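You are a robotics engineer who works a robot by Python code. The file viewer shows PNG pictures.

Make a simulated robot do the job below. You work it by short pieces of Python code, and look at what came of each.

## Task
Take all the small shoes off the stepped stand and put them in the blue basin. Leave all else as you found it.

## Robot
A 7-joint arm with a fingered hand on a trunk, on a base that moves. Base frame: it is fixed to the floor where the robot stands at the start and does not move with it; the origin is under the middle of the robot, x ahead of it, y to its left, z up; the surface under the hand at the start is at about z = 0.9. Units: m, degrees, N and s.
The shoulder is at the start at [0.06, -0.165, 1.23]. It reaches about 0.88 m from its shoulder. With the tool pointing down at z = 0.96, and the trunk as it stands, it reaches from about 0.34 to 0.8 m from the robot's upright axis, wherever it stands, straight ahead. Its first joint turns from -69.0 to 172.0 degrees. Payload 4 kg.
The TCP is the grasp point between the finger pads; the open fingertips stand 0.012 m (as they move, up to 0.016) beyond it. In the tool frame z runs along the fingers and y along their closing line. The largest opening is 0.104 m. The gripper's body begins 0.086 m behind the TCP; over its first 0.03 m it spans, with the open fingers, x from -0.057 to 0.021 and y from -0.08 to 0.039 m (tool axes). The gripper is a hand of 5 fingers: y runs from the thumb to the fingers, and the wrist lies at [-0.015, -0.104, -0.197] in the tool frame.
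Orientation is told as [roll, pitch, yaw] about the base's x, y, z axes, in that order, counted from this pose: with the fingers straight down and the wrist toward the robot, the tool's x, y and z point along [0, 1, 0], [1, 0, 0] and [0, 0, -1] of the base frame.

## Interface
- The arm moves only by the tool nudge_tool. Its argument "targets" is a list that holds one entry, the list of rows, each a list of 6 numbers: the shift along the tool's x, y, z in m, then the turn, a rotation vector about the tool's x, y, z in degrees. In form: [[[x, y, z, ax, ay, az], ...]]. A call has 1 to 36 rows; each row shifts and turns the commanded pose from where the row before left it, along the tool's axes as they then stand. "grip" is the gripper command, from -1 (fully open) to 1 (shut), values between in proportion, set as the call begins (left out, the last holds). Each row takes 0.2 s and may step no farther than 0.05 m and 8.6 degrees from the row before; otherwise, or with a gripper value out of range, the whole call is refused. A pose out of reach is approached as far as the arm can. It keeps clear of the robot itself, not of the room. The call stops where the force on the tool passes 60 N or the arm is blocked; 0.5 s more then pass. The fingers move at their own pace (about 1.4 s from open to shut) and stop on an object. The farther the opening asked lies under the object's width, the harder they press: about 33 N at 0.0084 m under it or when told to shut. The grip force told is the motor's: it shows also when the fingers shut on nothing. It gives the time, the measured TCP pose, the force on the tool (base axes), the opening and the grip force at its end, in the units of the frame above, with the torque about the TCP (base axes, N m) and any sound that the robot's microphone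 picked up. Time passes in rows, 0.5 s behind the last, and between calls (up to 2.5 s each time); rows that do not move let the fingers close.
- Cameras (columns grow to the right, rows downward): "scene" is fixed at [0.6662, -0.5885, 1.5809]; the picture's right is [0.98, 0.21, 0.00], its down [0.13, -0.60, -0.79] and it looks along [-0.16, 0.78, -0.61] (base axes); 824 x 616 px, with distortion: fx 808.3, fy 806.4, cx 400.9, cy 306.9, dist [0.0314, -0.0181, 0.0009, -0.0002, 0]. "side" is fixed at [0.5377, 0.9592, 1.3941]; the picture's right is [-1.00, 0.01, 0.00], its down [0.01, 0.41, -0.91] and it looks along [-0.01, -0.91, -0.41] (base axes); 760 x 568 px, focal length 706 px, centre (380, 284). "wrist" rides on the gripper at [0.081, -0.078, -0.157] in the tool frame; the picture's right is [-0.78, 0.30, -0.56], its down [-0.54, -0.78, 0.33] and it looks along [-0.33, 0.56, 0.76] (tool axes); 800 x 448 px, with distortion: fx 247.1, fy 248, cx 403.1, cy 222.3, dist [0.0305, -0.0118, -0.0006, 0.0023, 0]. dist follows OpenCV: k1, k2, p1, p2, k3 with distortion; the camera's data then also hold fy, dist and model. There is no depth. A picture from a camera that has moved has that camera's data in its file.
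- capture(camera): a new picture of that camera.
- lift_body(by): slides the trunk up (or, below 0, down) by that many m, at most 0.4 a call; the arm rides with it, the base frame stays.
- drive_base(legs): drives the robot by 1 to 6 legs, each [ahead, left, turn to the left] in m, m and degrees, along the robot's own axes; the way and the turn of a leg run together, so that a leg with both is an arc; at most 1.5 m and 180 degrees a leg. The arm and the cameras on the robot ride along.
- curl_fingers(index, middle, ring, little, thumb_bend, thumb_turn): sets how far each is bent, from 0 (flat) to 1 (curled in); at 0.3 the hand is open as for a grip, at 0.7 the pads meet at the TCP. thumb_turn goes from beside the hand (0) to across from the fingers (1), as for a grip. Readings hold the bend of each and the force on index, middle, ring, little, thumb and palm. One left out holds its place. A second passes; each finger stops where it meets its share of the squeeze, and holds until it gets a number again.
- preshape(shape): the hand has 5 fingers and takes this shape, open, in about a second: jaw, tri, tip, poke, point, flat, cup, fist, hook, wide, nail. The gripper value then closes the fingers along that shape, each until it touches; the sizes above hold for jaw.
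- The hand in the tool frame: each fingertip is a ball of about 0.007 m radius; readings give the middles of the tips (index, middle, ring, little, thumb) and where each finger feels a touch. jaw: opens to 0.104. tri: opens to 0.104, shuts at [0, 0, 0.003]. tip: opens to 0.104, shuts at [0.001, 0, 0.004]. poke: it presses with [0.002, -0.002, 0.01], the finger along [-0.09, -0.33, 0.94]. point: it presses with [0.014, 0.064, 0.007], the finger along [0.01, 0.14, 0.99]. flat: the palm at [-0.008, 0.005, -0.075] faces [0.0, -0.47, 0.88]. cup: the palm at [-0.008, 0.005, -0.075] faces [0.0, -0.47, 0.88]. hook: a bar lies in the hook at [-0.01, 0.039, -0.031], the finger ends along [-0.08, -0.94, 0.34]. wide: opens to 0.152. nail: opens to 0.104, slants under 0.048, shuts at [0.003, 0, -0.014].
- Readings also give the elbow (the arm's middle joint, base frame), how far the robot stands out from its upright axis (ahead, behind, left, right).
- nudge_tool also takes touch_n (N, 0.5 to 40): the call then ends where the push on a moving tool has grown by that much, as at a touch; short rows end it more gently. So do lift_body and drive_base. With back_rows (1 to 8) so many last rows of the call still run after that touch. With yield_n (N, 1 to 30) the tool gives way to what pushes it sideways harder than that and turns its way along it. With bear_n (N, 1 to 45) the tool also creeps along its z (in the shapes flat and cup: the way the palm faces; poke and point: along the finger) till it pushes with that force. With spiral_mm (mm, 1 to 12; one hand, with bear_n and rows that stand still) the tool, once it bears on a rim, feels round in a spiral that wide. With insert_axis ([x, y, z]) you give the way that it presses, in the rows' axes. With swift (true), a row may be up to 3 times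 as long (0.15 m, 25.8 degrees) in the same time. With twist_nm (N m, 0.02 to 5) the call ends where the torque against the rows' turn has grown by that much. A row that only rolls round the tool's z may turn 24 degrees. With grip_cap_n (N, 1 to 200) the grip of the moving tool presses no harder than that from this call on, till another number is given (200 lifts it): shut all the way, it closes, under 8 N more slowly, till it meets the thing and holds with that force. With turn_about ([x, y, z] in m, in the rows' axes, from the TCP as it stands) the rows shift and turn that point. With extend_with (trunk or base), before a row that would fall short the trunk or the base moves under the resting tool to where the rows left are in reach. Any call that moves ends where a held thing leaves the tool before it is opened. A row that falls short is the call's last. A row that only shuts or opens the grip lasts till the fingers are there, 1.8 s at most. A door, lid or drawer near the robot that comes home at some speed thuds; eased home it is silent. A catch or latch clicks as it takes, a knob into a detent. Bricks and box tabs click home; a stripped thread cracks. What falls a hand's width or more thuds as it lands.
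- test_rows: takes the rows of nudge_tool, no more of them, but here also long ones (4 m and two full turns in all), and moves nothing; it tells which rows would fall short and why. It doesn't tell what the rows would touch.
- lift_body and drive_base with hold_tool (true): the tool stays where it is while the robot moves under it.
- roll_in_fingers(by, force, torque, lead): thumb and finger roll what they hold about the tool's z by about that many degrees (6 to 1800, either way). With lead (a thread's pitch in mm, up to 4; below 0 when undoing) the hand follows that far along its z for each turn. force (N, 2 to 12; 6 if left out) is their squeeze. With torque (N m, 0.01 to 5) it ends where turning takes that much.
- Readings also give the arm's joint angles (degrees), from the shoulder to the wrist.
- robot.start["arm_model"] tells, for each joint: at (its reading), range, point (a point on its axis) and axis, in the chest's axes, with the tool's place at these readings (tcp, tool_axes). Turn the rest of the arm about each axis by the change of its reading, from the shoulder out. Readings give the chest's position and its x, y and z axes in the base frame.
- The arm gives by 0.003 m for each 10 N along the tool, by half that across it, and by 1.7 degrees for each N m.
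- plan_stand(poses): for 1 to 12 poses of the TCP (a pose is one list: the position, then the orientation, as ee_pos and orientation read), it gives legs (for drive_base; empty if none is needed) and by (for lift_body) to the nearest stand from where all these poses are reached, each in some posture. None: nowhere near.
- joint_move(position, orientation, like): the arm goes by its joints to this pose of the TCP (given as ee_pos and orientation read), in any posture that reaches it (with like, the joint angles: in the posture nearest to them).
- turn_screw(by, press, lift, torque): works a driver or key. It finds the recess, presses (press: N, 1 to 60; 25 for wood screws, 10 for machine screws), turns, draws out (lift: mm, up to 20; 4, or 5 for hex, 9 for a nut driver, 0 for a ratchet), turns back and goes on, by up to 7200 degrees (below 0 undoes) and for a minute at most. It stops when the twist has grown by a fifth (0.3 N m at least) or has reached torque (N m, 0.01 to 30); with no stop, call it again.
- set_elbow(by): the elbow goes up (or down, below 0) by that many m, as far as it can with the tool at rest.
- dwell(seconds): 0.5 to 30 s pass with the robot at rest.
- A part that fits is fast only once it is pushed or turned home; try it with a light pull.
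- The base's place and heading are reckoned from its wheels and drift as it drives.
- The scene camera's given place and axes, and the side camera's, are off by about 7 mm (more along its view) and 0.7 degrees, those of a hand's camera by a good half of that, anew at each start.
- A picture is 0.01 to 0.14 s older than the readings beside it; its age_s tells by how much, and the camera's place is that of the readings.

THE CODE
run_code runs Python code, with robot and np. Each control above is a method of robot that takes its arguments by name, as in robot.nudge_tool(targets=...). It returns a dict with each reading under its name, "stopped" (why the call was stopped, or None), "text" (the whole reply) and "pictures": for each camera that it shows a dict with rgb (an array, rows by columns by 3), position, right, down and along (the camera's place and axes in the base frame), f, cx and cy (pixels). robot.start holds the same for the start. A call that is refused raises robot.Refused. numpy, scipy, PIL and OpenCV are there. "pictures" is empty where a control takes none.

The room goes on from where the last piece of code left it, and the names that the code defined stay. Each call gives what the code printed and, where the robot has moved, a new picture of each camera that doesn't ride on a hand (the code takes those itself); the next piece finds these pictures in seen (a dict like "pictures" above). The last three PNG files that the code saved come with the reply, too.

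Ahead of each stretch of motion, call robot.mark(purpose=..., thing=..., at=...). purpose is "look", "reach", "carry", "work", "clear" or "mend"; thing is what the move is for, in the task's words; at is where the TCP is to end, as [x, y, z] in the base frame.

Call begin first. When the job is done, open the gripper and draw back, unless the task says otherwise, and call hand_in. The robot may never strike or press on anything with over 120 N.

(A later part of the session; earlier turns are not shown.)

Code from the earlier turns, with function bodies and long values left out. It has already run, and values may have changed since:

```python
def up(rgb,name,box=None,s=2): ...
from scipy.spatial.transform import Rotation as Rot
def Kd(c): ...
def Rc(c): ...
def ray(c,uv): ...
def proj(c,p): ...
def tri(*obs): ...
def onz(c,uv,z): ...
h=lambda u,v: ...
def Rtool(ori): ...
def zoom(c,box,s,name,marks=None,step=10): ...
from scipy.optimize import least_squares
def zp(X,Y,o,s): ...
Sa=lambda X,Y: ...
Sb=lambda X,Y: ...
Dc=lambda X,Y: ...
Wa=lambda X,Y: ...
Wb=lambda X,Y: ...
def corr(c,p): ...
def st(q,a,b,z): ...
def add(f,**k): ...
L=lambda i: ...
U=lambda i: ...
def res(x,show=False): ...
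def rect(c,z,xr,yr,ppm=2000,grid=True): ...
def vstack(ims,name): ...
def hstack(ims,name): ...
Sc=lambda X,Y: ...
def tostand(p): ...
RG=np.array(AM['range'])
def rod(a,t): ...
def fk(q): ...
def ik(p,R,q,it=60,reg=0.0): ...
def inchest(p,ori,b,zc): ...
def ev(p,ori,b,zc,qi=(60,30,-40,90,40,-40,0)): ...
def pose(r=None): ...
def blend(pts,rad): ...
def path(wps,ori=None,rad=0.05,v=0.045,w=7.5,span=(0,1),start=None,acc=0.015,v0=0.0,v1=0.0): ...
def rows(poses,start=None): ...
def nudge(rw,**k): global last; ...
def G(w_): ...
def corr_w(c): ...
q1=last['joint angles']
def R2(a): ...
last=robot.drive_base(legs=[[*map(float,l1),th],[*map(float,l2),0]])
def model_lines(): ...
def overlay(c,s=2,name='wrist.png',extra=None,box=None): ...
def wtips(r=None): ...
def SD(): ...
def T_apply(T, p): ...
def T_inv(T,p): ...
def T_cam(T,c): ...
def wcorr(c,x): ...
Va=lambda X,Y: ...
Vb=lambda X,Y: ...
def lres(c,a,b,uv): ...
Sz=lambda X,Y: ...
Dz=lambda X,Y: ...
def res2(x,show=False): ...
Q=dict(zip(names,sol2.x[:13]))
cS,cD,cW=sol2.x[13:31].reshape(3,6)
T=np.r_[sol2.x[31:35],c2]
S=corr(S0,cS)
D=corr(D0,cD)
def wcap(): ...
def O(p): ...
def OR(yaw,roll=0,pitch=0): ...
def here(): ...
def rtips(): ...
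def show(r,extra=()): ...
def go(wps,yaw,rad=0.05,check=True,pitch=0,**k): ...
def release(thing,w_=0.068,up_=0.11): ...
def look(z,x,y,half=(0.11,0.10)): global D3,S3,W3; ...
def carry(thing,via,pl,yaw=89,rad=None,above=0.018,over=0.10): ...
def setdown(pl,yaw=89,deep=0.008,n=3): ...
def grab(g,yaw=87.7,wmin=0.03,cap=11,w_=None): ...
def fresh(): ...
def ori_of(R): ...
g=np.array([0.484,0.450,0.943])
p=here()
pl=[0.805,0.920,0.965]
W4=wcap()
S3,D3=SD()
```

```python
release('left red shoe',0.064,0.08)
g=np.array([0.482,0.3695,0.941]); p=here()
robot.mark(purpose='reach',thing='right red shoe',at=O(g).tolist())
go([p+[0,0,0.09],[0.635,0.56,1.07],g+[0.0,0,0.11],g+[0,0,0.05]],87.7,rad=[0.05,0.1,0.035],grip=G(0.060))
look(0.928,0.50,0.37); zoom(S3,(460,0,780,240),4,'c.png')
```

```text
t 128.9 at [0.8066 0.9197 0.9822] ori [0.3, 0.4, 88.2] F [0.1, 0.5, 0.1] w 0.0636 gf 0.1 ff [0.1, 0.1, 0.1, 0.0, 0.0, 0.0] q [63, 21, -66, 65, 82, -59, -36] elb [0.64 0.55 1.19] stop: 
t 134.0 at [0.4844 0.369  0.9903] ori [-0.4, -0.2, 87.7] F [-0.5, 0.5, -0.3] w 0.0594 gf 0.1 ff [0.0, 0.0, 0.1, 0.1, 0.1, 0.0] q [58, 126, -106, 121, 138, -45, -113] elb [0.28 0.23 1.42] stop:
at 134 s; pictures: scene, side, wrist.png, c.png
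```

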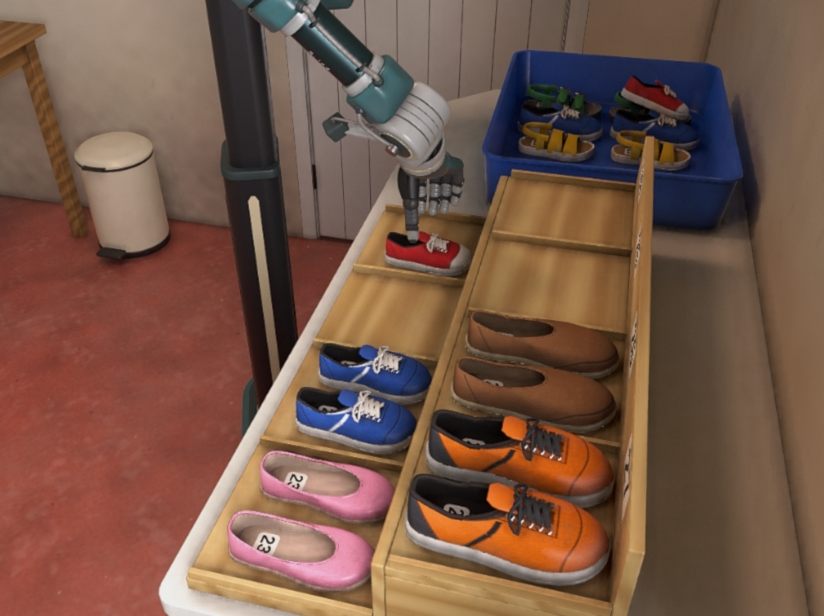

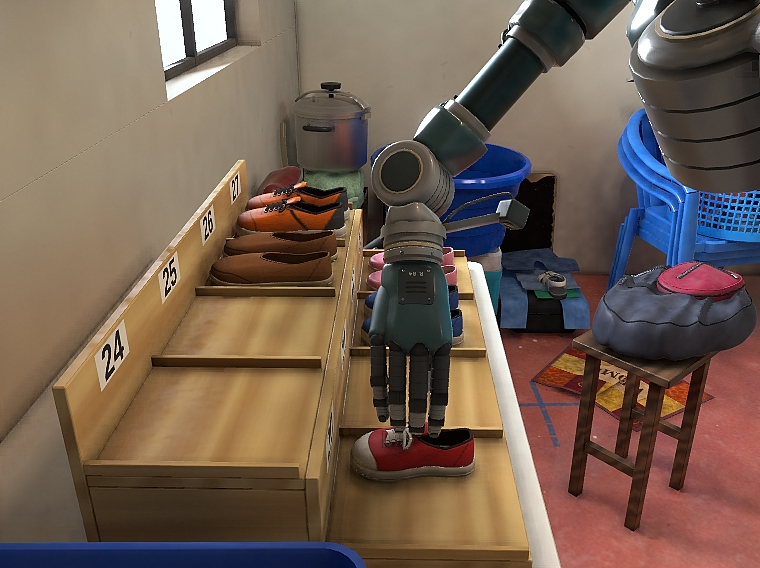

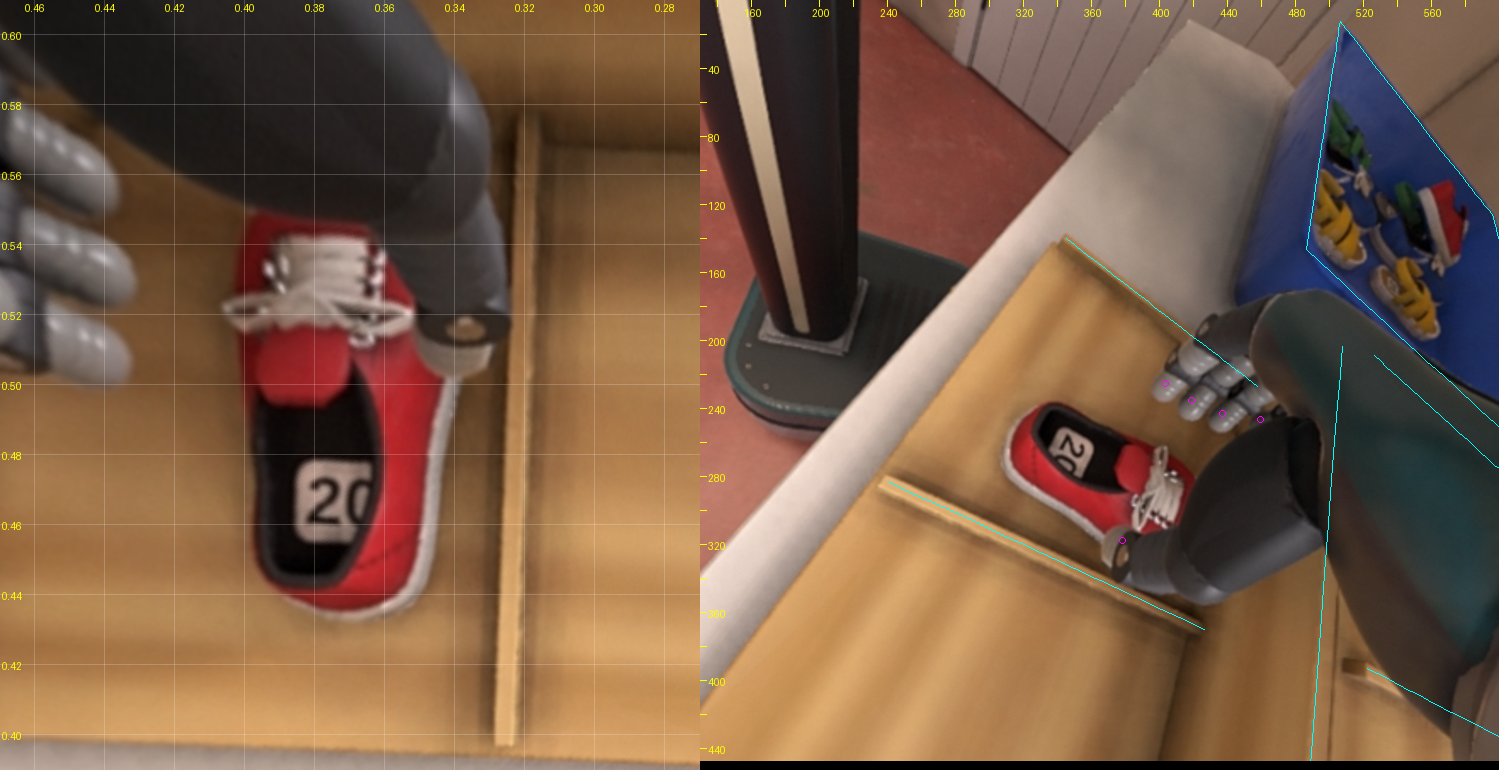

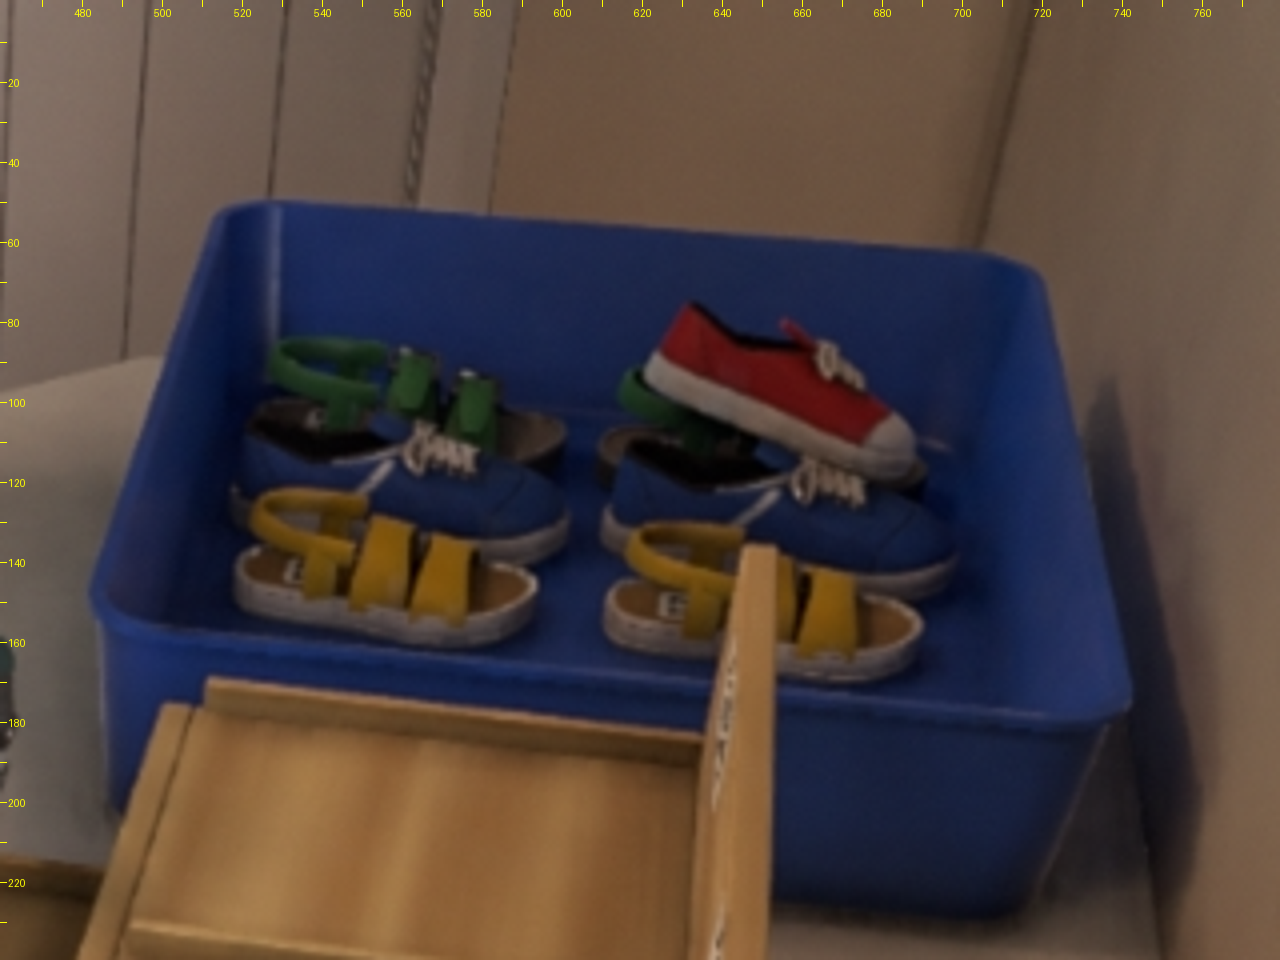

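```python
grab([0.482,0.370,0.941])
p=here(); pl=[0.645,0.916,0.965]
carry('right red shoe',[p+[-0.003,0,0.125],[0.625,0.55,1.07]],pl,rad=[0.04,0.1,0.05],above=0.033)
r=setdown(pl,deep=0.03)
W4=wcap(); overlay(W4,1.5,'b.png',extra=rtips())
def ev2(p,yaw,b,zc,qi):
    pc,Rc_=inchest(p,[0,0,yaw],b,zc); q,e,pts=ik(pc,Rc_,qi,reg=8)
    Rb=Rot.from_euler('z',b[2],degrees=True).as_matrix(); Wp=pts@Rb.T+[b[0],b[1],zc]
    seg=np.r_[np.linspace(Wp[3],Wp[5],20),np.linspace(Wp[1],Wp[3],20)]
    bd=np.linspace(st(Q,Q['xb']+.005,0,Q['zb']),st(Q,Q['xb']+.005,-.69,Q['zb']),70)
    dmin=np.linalg.norm(seg[:,None]-bd[None],axis=2).min()
    return q.round(0),round(e,4),np.minimum(q-RG[:,0],RG[:,1]-q).min().round(0),Wp[3].round(2),round(dmin,3)
for b,zc in [((0.23,0.38,20),1.33),((0.23,0.38,20),1.39),((0.22,0.40,20),1.36),((0.2,0.36,25),1.36)]:
    print(b,zc)
    for p,o,qi in [((0.645,-0.157,1.03),88,q1),((0.645,-0.157,1.12),88,q1),((0.455,-0.15,0.94),88,q1),((0.455,-0.15,1.06),88,q1),((0.47,0.1,1.06),88,q1)]+[(p,0,(60,10,-80,80,30,-60,60)) for p in [(0.622,0.69,0.93),(0.622,0.69,1.07),(0.70,0.69,0.93),(0.865,0.69,0.93),(0.865,0.69,1.07)]]:
        print('  ',p,o,*ev2(p,o,b,zc,qi))
```

```text
t 136.4 at [0.4806 0.3682 0.9416] ori [0.2, -0.1, 87.1] F [0.3, 0.4, 0.0] w 0.0594 gf 0.0 ff [0.0, 0.0, 0.0, 0.0, 0.2, 0.0] q [61, 119, -116, 117, 139, -39, -116] elb [0.31 0.22 1.39] stop: 
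t 137.9 at [0.4805 0.3678 0.9417] ori [0.2, -0.1, 87.1] F [0.7, 0.1, 0.6] w 0.0398 gf 11.2 ff [4.9, 3.1, 0.1, 0.0, 8.1, 0.0] q [61, 119, -116, 117, 139, -40, -116] elb [0.31 0.22 1.4 ] stop: 
touch [[0.0054, 0.0197, 0.0039], [-0.0129, 0.0225, 0.0033], None, None, [-0.0006, -0.023, 0.0034]]
t 143.1 at [0.6468 0.9155 0.9919] ori [-0.1, 0.1, 88.3] F [-0.7, -0.8, -0.2] w 0.039 gf 11.0 ff [6.1, 3.8, 0.4, 0.0, 10.1, 0.0] q [53, 29, -67, 103, 62, -62, -5] elb [0.62 0.5  1.15] stop: 
t 144.6 at [0.646  0.915  0.9799] ori [-0.1, 0.2, 88.3] F [0.5, 0.7, -0.5] w 0.0393 gf 11.0 ff [6.1, 3.7, 0.6, 0.1, 10.2, 0.0] q [52, 29, -67, 102, 61, -61, -5] elb [0.62 0.5  1.14] stop: stopped in row 3: the force on the tool changed by as much as was aske
(0.23, 0.38, 20) 1.33
   (0.645, -0.157, 1.03) 88 [  81.  102. -109.   54.  140.  -90. -125.] 0.0 24.0 [ 0.41 -0.09  1.33] 0.177
   (0.645, -0.157, 1.12) 88 [  74.  106.  -86.   57.  133. -100. -116.] 0.0 15.0 [ 0.39 -0.09  1.35] 0.252
   (0.455, -0.15, 0.94) 88 [  99.  130. -125.   74.  123.  -85. -132.] 0.0 17.0 [ 0.24 -0.08  1.29] 0.299
   (0.455, -0.15, 1.06) 88 [  79.  133. -104.   83.  132.  -91. -127.] 0.0 14.0 [ 0.22 -0.07  1.37] 0.338
   (0.47, 0.1, 1.06) 88 [  66.  139. -101.  134.  129.  -56.  -98.] 0.0001 8.0 [ 0.21 -0.05  1.43] 0.328
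   (0.622, 0.69, 0.93) 0 [  55.   -1.  -88.   87.   20. -100.  104.] 0.0 15.0 [0.59 0.36 1.14] 0.189
   (0.622, 0.69, 1.07) 0 [  92.   -2. -103.   97.   59.  -96.  121.] 0.0 19.0 [0.65 0.39 1.34] 0.279
   (0.7, 0.69, 0.93) 0 [ 58.   2. -84.  78.  21. -91.  96.] 0.0 24.0 [0.61 0.36 1.15] 0.179
   (0.865, 0.69, 0.93) 0 [ 65.  -5. -78.  41.  26. -68.  76.] 0.0 18.0 [0.61 0.4  1.19] 0.128
   (0.865, 0.69, 1.07) 0 [ 79.   1. -81.  56.  40. -81.  76.] 0.0 24.0 [0.65 0.37 1.27] 0.195
(0.23, 0.38, 20) 1.39
   (0.645, -0.157, 1.03) 88 [  61.   94. -110.   48.  159.  -83. -137.] 0.0001 5.0 [ 0.45 -0.08  1.39] 0.177
   (0.645, -0.157, 1.12) 88 [  81.  104. -101.   56.  136.  -94. -122.] 0.0 21.0 [ 0.4  -0.09  1.4 ] 0.252
   (0.455, -0.15, 0.94) 88 [ 114.  131. -133.   66.  114.  -86. -134.] 0.0 14.0 [ 0.25 -0.07  1.29] 0.299
   (0.455, -0.15, 1.06) 88 [  87.  131. -114.   79.  128.  -87. -130.] 0.0 16.0 [ 0.23 -0.08  1.39] 0.338
   (0.47, 0.1, 1.06) 88 [  64.  131. -111.  130.  128.  -44. -104.] 0.0 14.0 [ 0.25 -0.07  1.48] 0.328
   (0.622, 0.69, 0.93) 0 [ 44.  -2. -84.  80.   7. -94.  99.] 0.0 21.0 [0.55 0.36 1.15] 0.23
   (0.622, 0.69, 1.07) 0 [  77.   -1.  -98.   94.   43. -100.  116.] 0.0 15.0 [0.64 0.38 1.31] 0.258
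   (0.7, 0.69, 0.93) 0 [ 49.  -1. -81.  70.  12. -85.  93.] 0.0 22.0 [0.58 0.36 1.17] 0.208
   (0.865, 0.69, 0.93) 0 [ 61. -12. -76.  24.  23. -56.  74.] 0.0002 11.0 [0.58 0.43 1.24] 0.154
   (0.865, 0.69, 1.07) 0 [ 72.  -1. -79.  52.  33. -77.  76.] 0.0 22.0 [0.64 0.38 1.29] 0.208
(0.22, 0.4, 20) 1.36
   (0.645, -0.157, 1.03) 88 [  57.   93. -103.   40.  156.  -90. -137.] 0.0001 8.0 [ 0.45 -0.05  1.36] 0.177
   (0.645, -0.157, 1.12) 88 [  75.  101.  -93.   47.  135. -100. -123.] 0.0 15.0 [ 0.41 -0.06  1.37] 0.252
   (0.455, -0.15, 0.94) 88 [ 112.  128. -130.   63.  116.  -89. -135.] 0.0 17.0 [ 0.25 -0.05  1.28] 0.299
   (0.455, -0.15, 1.06) 88 [  86.  129. -109.   75.  129.  -92. -130.] 0.0 18.0 [ 0.23 -0.06  1.37] 0.338
   (0.47, 0.1, 1.06) 88 [  67.  134. -106.  128.  129.  -54. -103.] 0.0 13.0 [ 0.22 -0.05  1.44] 0.328
   (0.622, 0.69, 0.93) 0 [ 49.   2. -84.  87.  12. -98. 100.] 0.0 17.0 [0.57 0.36 1.14] 0.213
   (0.622, 0.69, 1.07) 0 [  85.    2. -101.   99.   51.  -98.  119.] 0.0 17.0 [0.65 0.39 1.33] 0.27
   (0.7, 0.69, 0.93) 0 [ 53.   4. -82.  78.  16. -89.  94.] 0.0 26.0 [0.59 0.36 1.16] 0.199
   (0.865, 0.69, 0.93) 0 [ 62.  -4. -76.  39.  24. -64.  75.] 0.0 19.0 [0.6  0.41 1.21] 0.138
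   (0.865, 0.69, 1.07) 0 [ 75.   4. -79.  57.  36. -79.  76.] 0.0 27.0 [0.64 0.38 1.28] 0.201
(0.2, 0.36, 25) 1.36
   (0.645, -0.157, 1.03) 88 [  92.  103. -123.   50.  142.  -87. -127.] 0.0001 22.0 [ 0.41 -0.09  1.35] 0.178
   (0.645, -0.157, 1.12) 88 [  83.  108.  -97.   56.  132.  -97. -117.] 0.0 18.0 [ 0.38 -0.1   1.37] 0.252
   (0.455, -0.15, 0.94) 88 [ 104.  133. -129.   72.  121.  -83. -131.] 0.0 14.0 [ 0.24 -0.09  1.29] 0.299
   (0.455, -0.15, 1.06) 88 [  82.  135. -110.   83.  131.  -87. -127.] 0.0 12.0 [ 0.22 -0.09  1.38] 0.338
   (0.47, 0.1, 1.06) 88 [  65.  136. -106.  132.  129.  -47.  -99.] 0.0001 11.0 [ 0.24 -0.08  1.45] 0.328
   (0.622, 0.69, 0.93) 0 [ 52.   2. -83.  80.  15. -95. 100.] 0.0 20.0 [0.56 0.36 1.15] 0.224
   (0.622, 0.69, 1.07) 0 [ 83.   3. -98.  92.  49. -97. 115.] 0.0 18.0 [0.63 0.38 1.32] 0.27
   (0.7, 0.69, 0.93) 0 [ 55.   3. -80.  69.  18. -85.  93.] 0.0 26.0 [0.58 0.36 1.17] 0.208
   (0.865, 0.69, 0.93) 0 [ 66. -13. -73.  13.  27. -53.  69.] 0.0009 10.0 [0.55 0.45 1.23] 0.164
   (0.865, 0.69, 1.07) 0 [ 76.   1. -76.  45.  36. -75.  72.] 0.0 24.0 [0.61 0.39 1.28] 0.21
at 145 s; pictures: scene, side, b.png
```

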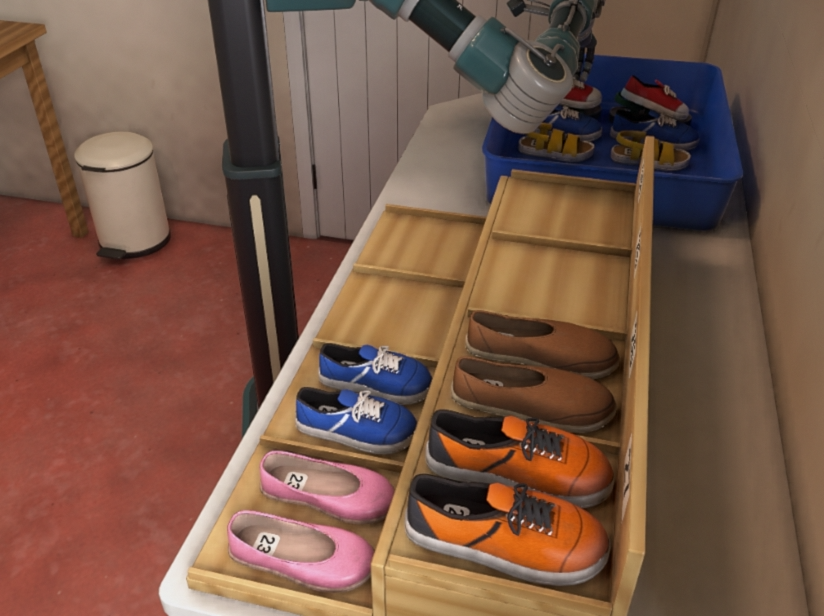

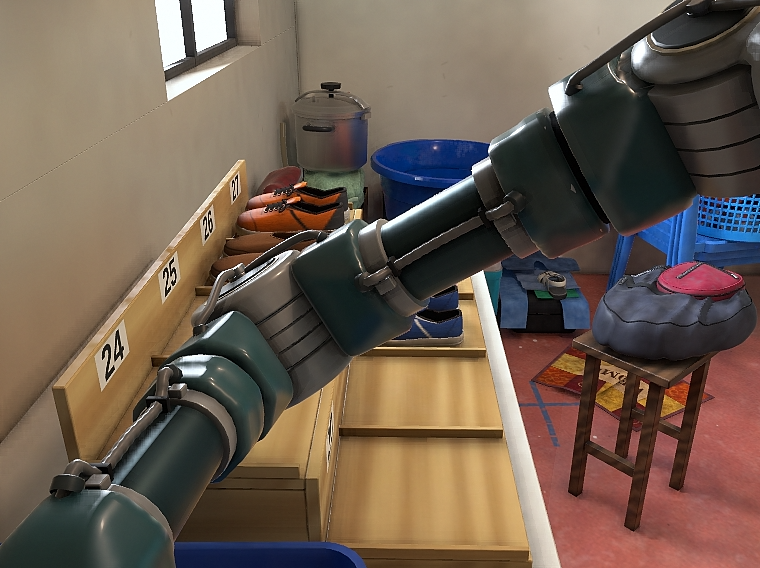

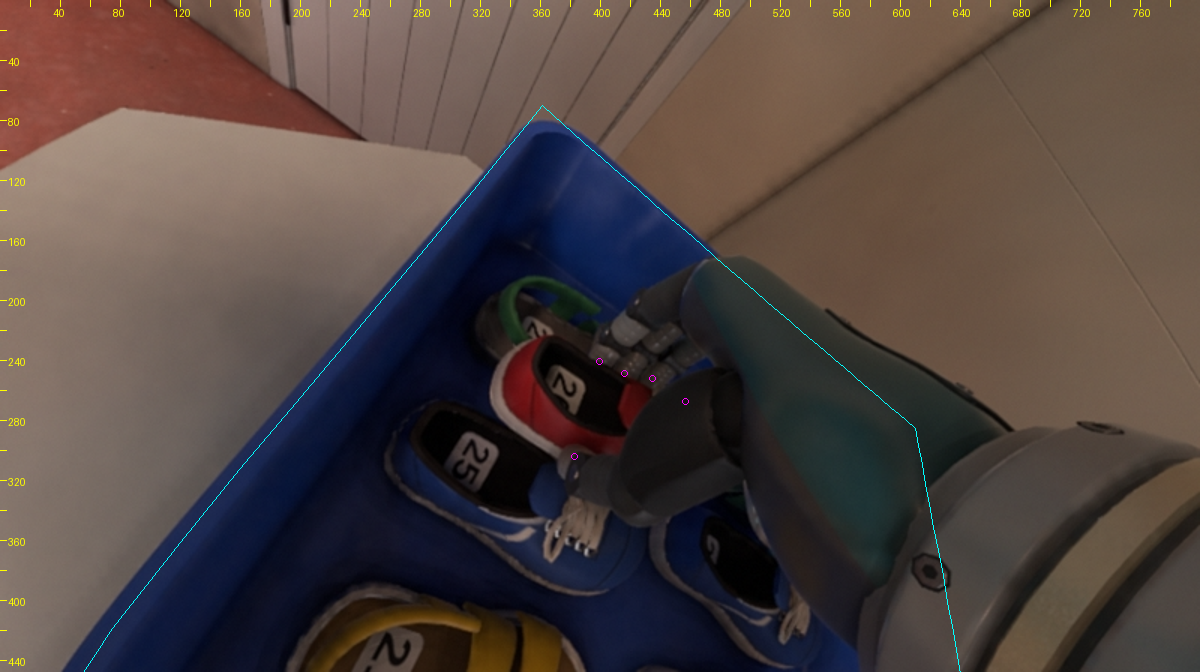

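```python
release('right red shoe',0.064,0.08)
p=here(); g=np.array([0.655,0.098,1.031])
robot.mark(purpose='reach',thing='left brown loafer',at=O(g).tolist())
go([p+[0,0,0.10],[0.64,0.62,1.11],[0.631,0.403,1.11]],87.7,rad=[0.05,0.1],grip=G(0.066))
hd=last['robot x, y, heading'][2]+T[3]
leg=R2(-hd)@np.array([0.024,-0.306])
last=robot.drive_base(legs=[[*map(float,leg),0]]); show(last,['robot x, y, heading'])
W3=wcap(); S3,D3=SD(); overlay(W3,2,extra=rtips())
hstack([zoom(S3,(470,200,630,340),5,None,proj(S3,rtips())),zoom(D3,(180,160,320,290),5,None,proj(D3,rtips()))],'c.png')
```

```text
t 145.9 at [0.646  0.9153 0.9803] ori [-0.1, 0.1, 88.3] F [0.4, 0.4, 0.3] w 0.0616 gf 0.1 ff [0.0, 0.0, 0.0, 0.0, 0.0, 0.0] q [52, 29, -67, 102, 61, -61, -5] elb [0.61 0.5  1.15] stop: 
t 150.3 at [0.6331 0.4033 1.1117] ori [0.0, 0.1, 87.1] F [-0.4, 0.0, -0.3] w 0.0642 gf 0.1 ff [0.1, 0.0, 0.0, 0.1, 0.1, 0.0] q [47, 115, -66, 112, 140, -61, -86] elb [0.36 0.23 1.42] stop: 
t 153.2 at [0.657  0.0877 1.113 ] ori [-0.1, 0.1, 86.9] F [-0.6, 0.3, 0.1] w 0.0642 gf 0.0 ff [0.1, 0.0, 0.0, 0.1, 0.1, 0.0] q [47, 115, -66, 112, 140, -61, -86] elb [ 0.38 -0.09  1.42] stop: 
   robot x, y, heading [0.2443, 0.3749, 19.5]
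at 153 s; pictures: scene, side, wrist.png, c.png
```

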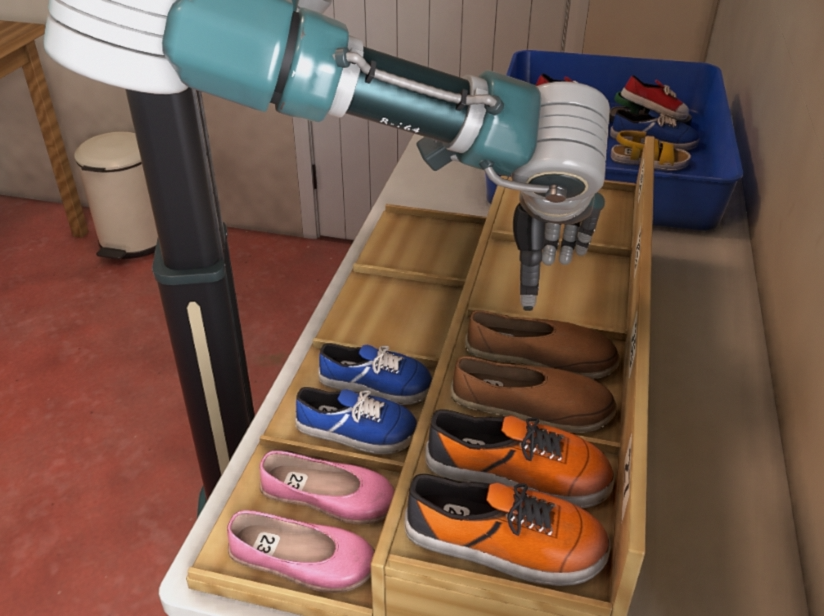

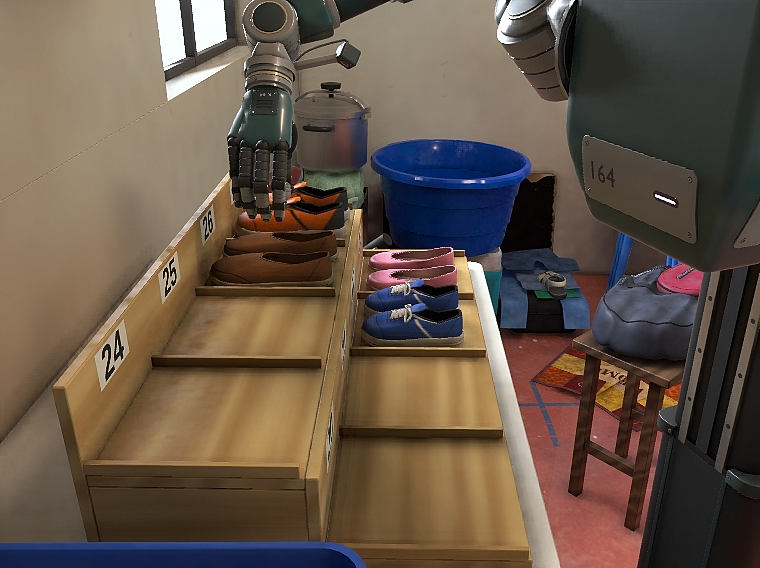

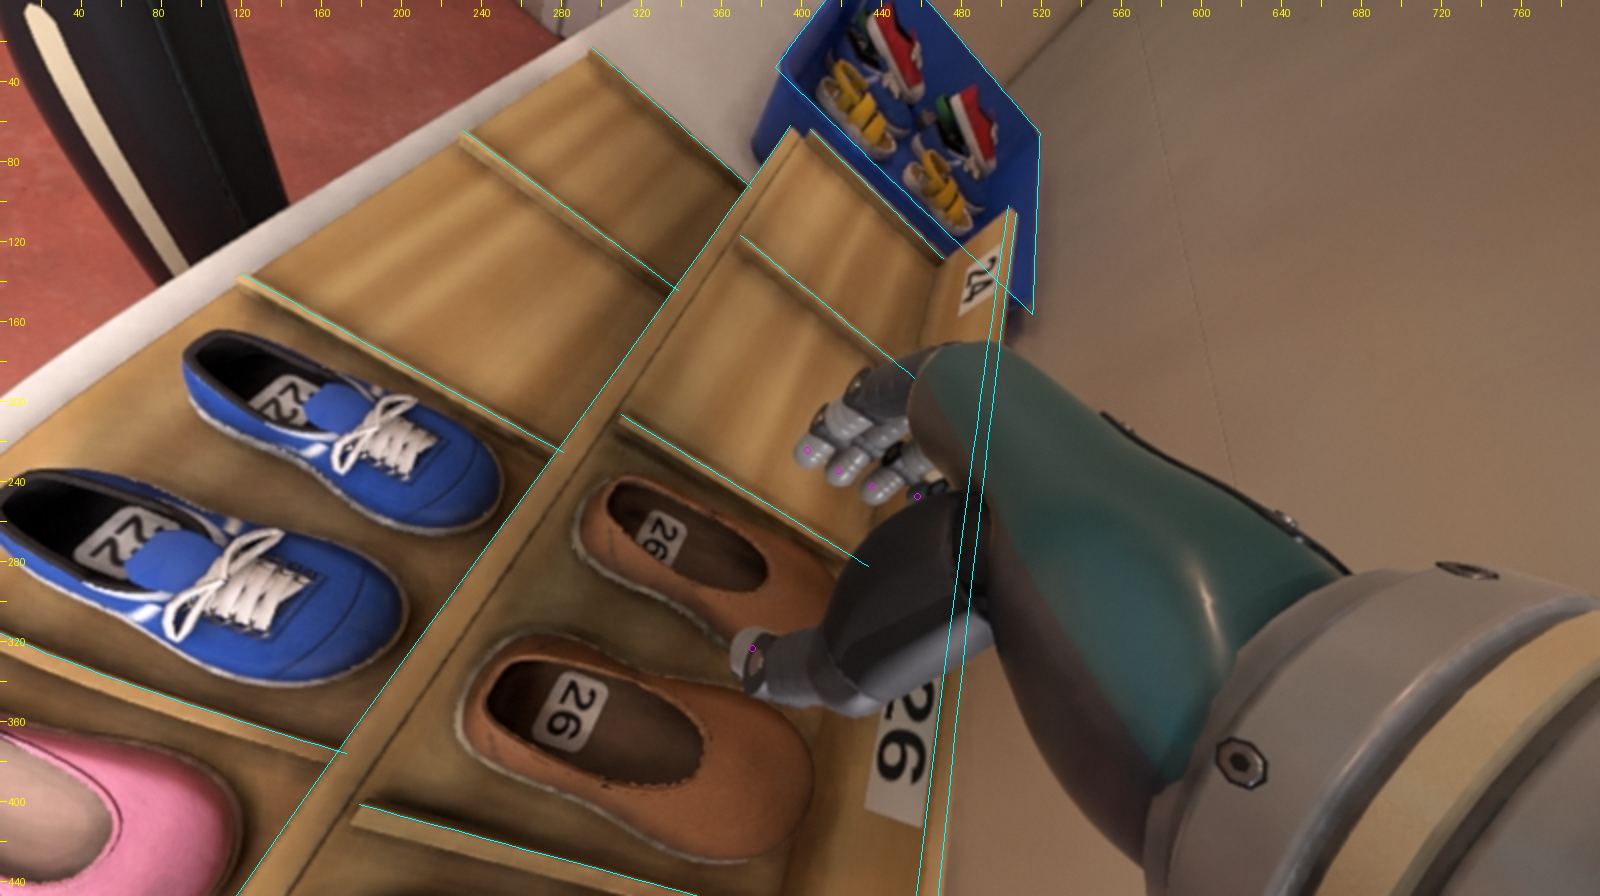

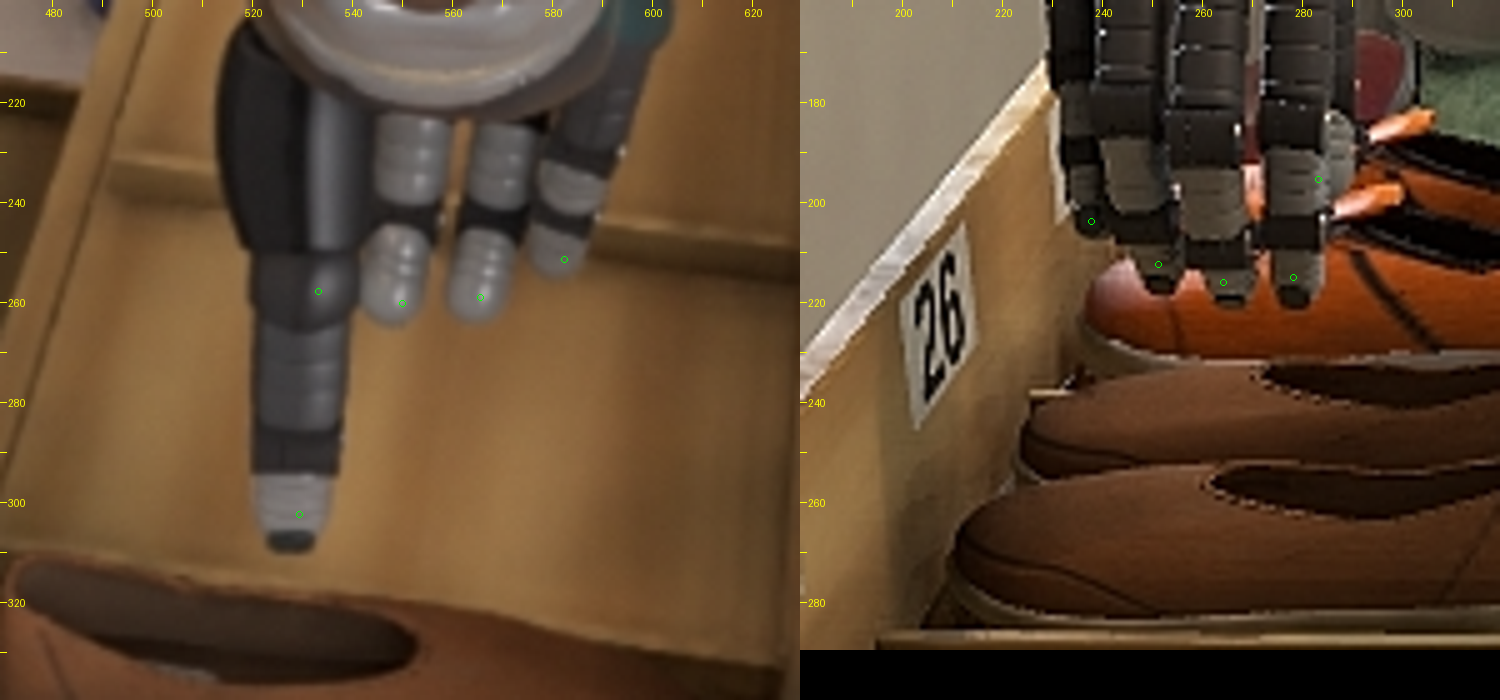

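```python
Wraw=wcorr(robot.capture(camera='wrist')['pictures']['wrist'],cW); tp=wtips()
Sz=lambda X,Y:zp(X,Y,(470,200),5); Dz=lambda X,Y:zp(X-800,Y,(180,160),5)
pp=[(L(0)(Q),h(590,47)),(L(1)(Q),h(462,134)),(L(2)(Q),h(240,278)),(U(0)(Q),h(810,133)),(U(1)(Q),h(741,238)),(U(2)(Q),h(622,419)),(U(3)(Q),h(358,812))]
ll=[(L(3)(Q),st(Q,Q['xr'],-3*Q['pitch'],Q['zl']),h(20,648)),(L(3)(Q),st(Q,Q['xr'],-3*Q['pitch'],Q['zl']),h(320,752)),(U(3)(Q),st(Q,Q['xb'],-3*Q['pitch'],Q['zu']),h(630,888))]
ft=[(S,4,Sz(291,516)),(S,1,Sz(392,298)),(S,2,Sz(476,297)),(S,3,Sz(556,252)),(D,0,Dz(1295,279)),(D,1,Dz(1228,281))]
def r3(x):
    Tn=T.copy();Tn[:4]+=x; V=T_cam(Tn,Wraw); r=[]
    for p,uv in pp:r+=list(proj(V,p)[0]-uv)
    for a,b,uv in ll:r.append(lres(V,a,b,uv))
    for c,i,uv in ft:r+=list(0.7*(proj(c,T_apply(Tn,tp[i]))[0]-uv))
    return np.r_[r,x[2]/.001,x[3]/.5]
s3=least_squares(r3,np.zeros(4),loss='soft_l1',x_scale=[.001,.001,.001,.1]); print(s3.x,r3(s3.x).round(1))
T[:4]+=s3.x; print(here())
W3=wcap(); hstack([rect(W3,1.016,(0.57,0.79),(-0.05,0.16),3500),rect(W3,0.928,(0.37,0.59),(-0.05,0.16),3500)],'a.png')
```

```text
[-0.0014  0.0022 -0.      0.0016] [ 0.3  0.7  0.1 -0.7  0.4 -0.4  0.2 -1.  -0.1 -0.2 -0.5  0.   0.4  0.5 -0.2  0.   0.8  0.3 -1.2  0.7 -0.1 -0.2 -0.9  0.3  0.2  0.4  0.2 -0.1  0.6
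 -0.   0. ]
[0.6556 0.09   1.113 ]
at 153 s; pictures: a.png
```

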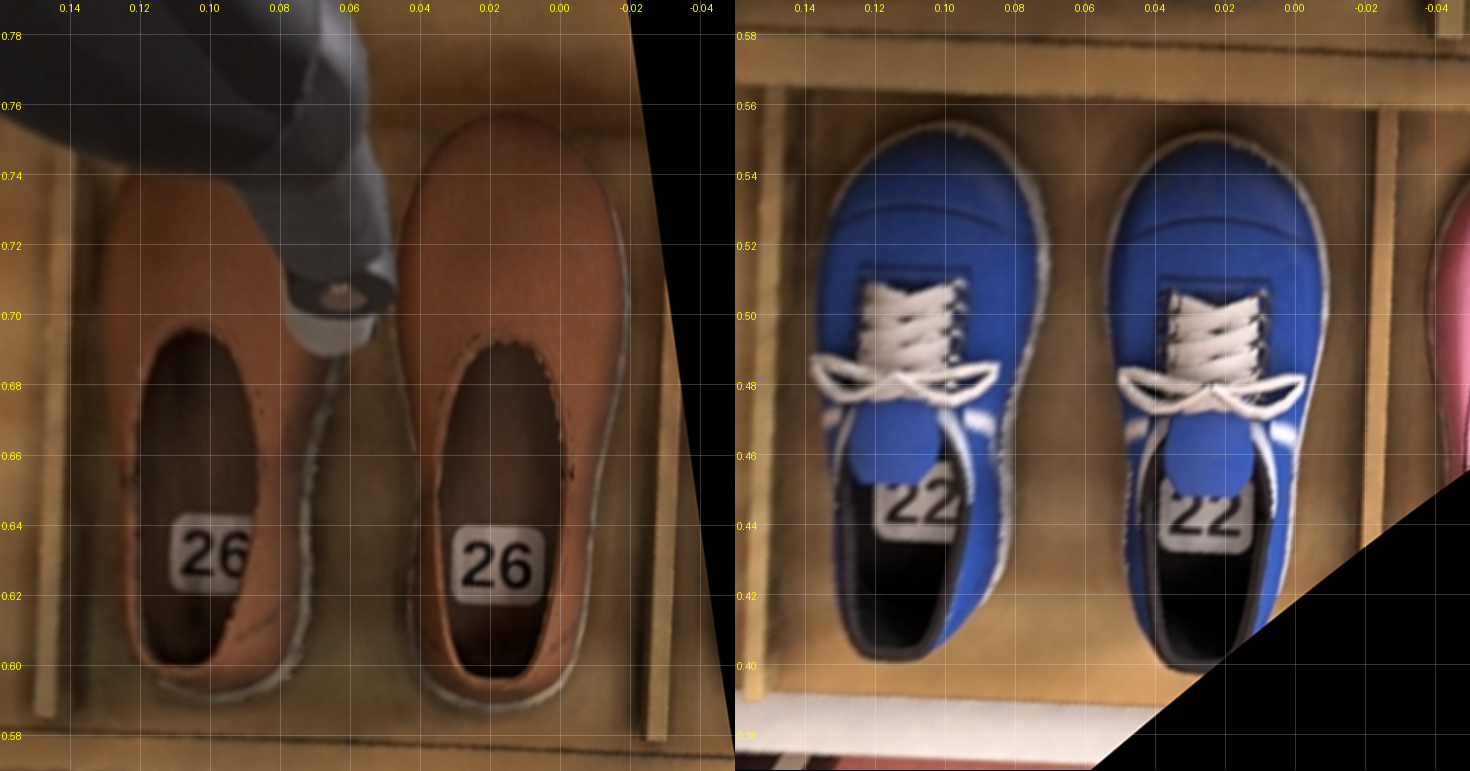

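```python
def path2(wps,ori,rad,span,v=0.046,w=8.0,acc=0.33):
    p0,R0=pose(); R1=Rtool(ori)
    c=blend([p0]+list(wps),rad); s=np.r_[0,np.cumsum(np.linalg.norm(np.diff(c,axis=0),axis=1))]; Ls=s[-1]
    x=np.linspace(0,Ls,1500); Pn=np.stack([np.interp(x,s,c[:,j]) for j in range(3)],1)
    u=np.clip((x/Ls-span[0])/(span[1]-span[0]),0,1); u=u*u*(3-2*u)
    rv=Rot.from_matrix(R0.T@R1).as_rotvec(); ang=np.degrees(np.linalg.norm(rv))
    m=np.r_[0,np.cumsum(((np.diff(x)/v)**4+(np.diff(u)*ang/w)**4)**.25)]
    n=1
    while True:
        k=np.arange(n); sp=np.minimum(1,np.minimum(acc*(k+.7),acc*(n-k-.3)))
        if sp.sum()>=m[-1]:break
        n+=1
    mm=np.cumsum(sp)*m[-1]/sp.sum()
    return [(np.array([np.interp(a,m,Pn[:,j]) for j in range(3)]),R0@Rot.from_rotvec(rv*np.interp(a,m,u)).as_matrix()) for a in mm]
def go2(wps,yaw,rad,span,**k):
    rw=rows(path2([O(p) for p in wps],OR(yaw),rad,span))
    t=robot.test_rows(targets=[rw])['text']; print(len(rw),'rows')
    if not t.startswith('every'): raise RuntimeError(t)
    return nudge(rw,**k)
def carry2(thing,via,pl,yaw,rad,span,above=0.02,top=1.07):
    pl=np.array(pl,float); robot.mark(purpose='carry',thing=thing+' to the blue basin',at=O(pl).tolist())
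    w0=last['grip_width']
    r=go2(list(via)+[np.r_[pl[:2],top],pl+[0,0,above]],yaw,rad,span)
    if r['stopped'] or abs(r['grip_width']-w0)>0.008: raise RuntimeError('carry')
go([[0.653,0.0965,1.068]],87.7,check=False)
grab([0.653,0.096,1.028],cap=10)
p=here(); pl=[0.628,0.689,0.9265]
carry2('left brown loafer',[p+[-0.003,0,0.062],[0.66,0.42,1.085]],pl,0,[0.04,0.1,0.04],(0.36,0.88))
W4=wcap(); overlay(W4,2,'b.png',extra=rtips())
```

```text
t 154.2 at [0.6517 0.0961 1.0674] ori [-0.1, 0.0, 86.9] F [-0.3, 0.5, 0.1] w 0.0642 gf 0.1 ff [0.1, 0.1, 0.2, 0.1, 0.0, 0.0] q [46, 112, -72, 112, 138, -55, -88] elb [ 0.39 -0.09  1.41] stop: 
t 156.1 at [0.6531 0.094  1.0277] ori [0.0, 0.1, 87.4] F [0.1, 0.1, 0.0] w 0.0642 gf 0.0 ff [0.1, 0.0, 0.0, 0.1, 0.0, 0.0] q [45, 108, -76, 110, 138, -51, -92] elb [ 0.41 -0.09  1.39] stop: 
t 157.7 at [0.6529 0.0939 1.028 ] ori [0.0, 0.1, 87.5] F [0.2, -0.7, 0.0] w 0.0442 gf 10.4 ff [4.2, 2.4, 1.2, 0.0, 8.2, 0.1] q [46, 108, -76, 110, 138, -51, -92] elb [ 0.41 -0.09  1.39] stop: 
touch [[0.0049, 0.0236, 0.0042], [-0.0125, 0.0251, 0.0055], [-0.0278, 0.025, 0.0024], None, [-0.0006, -0.0241, 0.0032]]
24 rows
t 160.1 at [0.6574 0.3545 1.0874] ori [0.4, 0.2, 84.3] F [0.8, -0.4, -0.2] w 0.0215 gf 0.1 ff [0.0, 0.0, 0.1, 0.1, 0.0, 0.1] q [45, 75, -49, 129, 91, -59, -18] elb [ 0.54 -0.04  1.26] stop: stopped in row 10: the held thing left the tool; the commanded pose is
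Traceback (most recent call last):
  File "code32", line 29, in <module>
    carry2('left brown loafer',[p+[-0.003,0,0.062],[0.66,0.42,1.085]],pl,0,[0.04,0.1,0.04],(0.36,0.88))
    ~~~~~~^^^^^^^^^^^^^^^^^^^^^^^^^^^^^^^^^^^^^^^^^^^^^^^^^^^^^^^^^^^^^^^^^^^^^^^^^^^^^^^^^^^^^^^^^^^^^
  File "code32", line 25, in carry2
    if r['stopped'] or abs(r['grip_width']-w0)>0.008: raise RuntimeError('carry')
                                                      ^^^^^^^^^^^^^^^^^^^^^^^^^^^
RuntimeError: carry
at 160 s; pictures: scene, side
```

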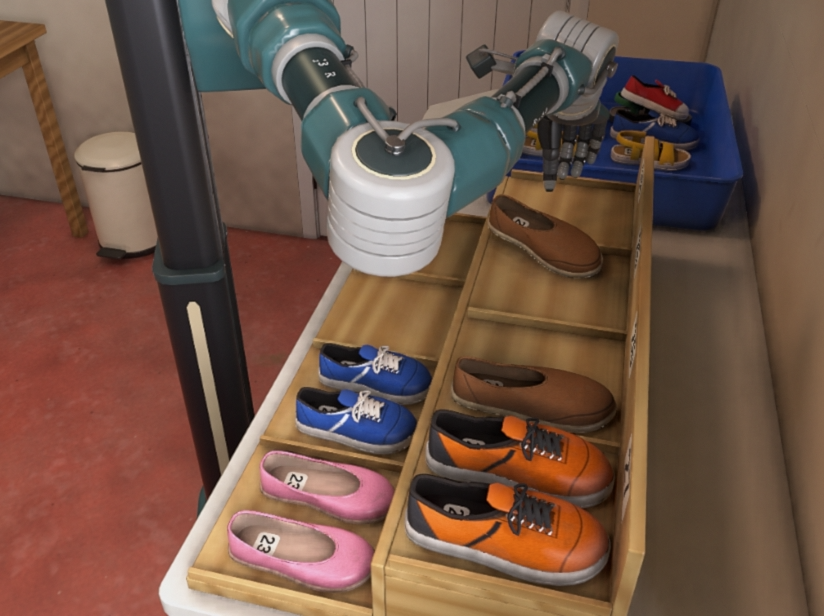

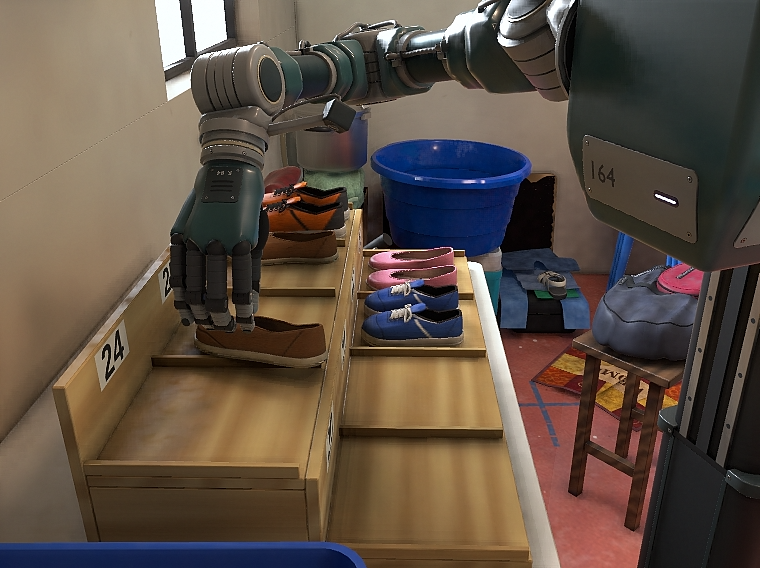

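```python
print(last['text'])
W3=wcap(); S3,D3=SD(); overlay(W3,2,extra=rtips())
hstack([zoom(S3,(470,170,630,300),5,None,proj(S3,rtips())),zoom(D3,(180,280,340,390),5,None,proj(D3,rtips()))],'c.png')
hstack([rect(c,1.016,(0.56,0.79),(0.22,0.40),2800) for c in (W3,S3,D3)],'a.png')
```

```text
t: 160.1
ee_pos: [0.6657, 0.3515, 1.0876]
orientation: [0.4, 0.2, 84.3]
wrist_force: [0.8, -0.4, -0.2]
wrist_torque: [0.01, 0.01, -0.03]
grip_width: 0.0215
grasp_force: 0.1
shape: jaw
bend: [0.62, 0.61, 0.59, 0.48, 0.62, 1.0]
finger forces: [0.0, 0.0, 0.1, 0.1, 0.0, 0.1]
fingertips: [[0.0064, 0.0164, 0.0037], [-0.0108, 0.0187, 0.0045], [-0.0285, 0.0211, 0.0009], [-0.0433, 0.0374, -0.0124], [0.0001, -0.0189, 0.0028]]
joint angles: [45.0, 74.9, -48.8, 128.8, 90.7, -59.4, -17.6]
elbow: [0.5379, -0.0382, 1.2627]
joints allow a turn about the tool's z of: [50.0, -180.0]
trunk travel left (down, up): [-0.823, 0.087]
robot x, y, heading: [0.2442, 0.3745, 19.5]
stands out: [0.464, 0.24, 0.24, 0.569]
chest position: [0.2429, 0.3679, 1.3282]
chest axes: [[0.9417, 0.3364, -0.0002], [-0.3364, 0.9417, 0.0043], [0.0016, -0.004, 1.0]]
stopped in row 10: the held thing left the tool; the commanded pose is now the measured one
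at 161 s; pictures: wrist.png, c.png, a.png
```

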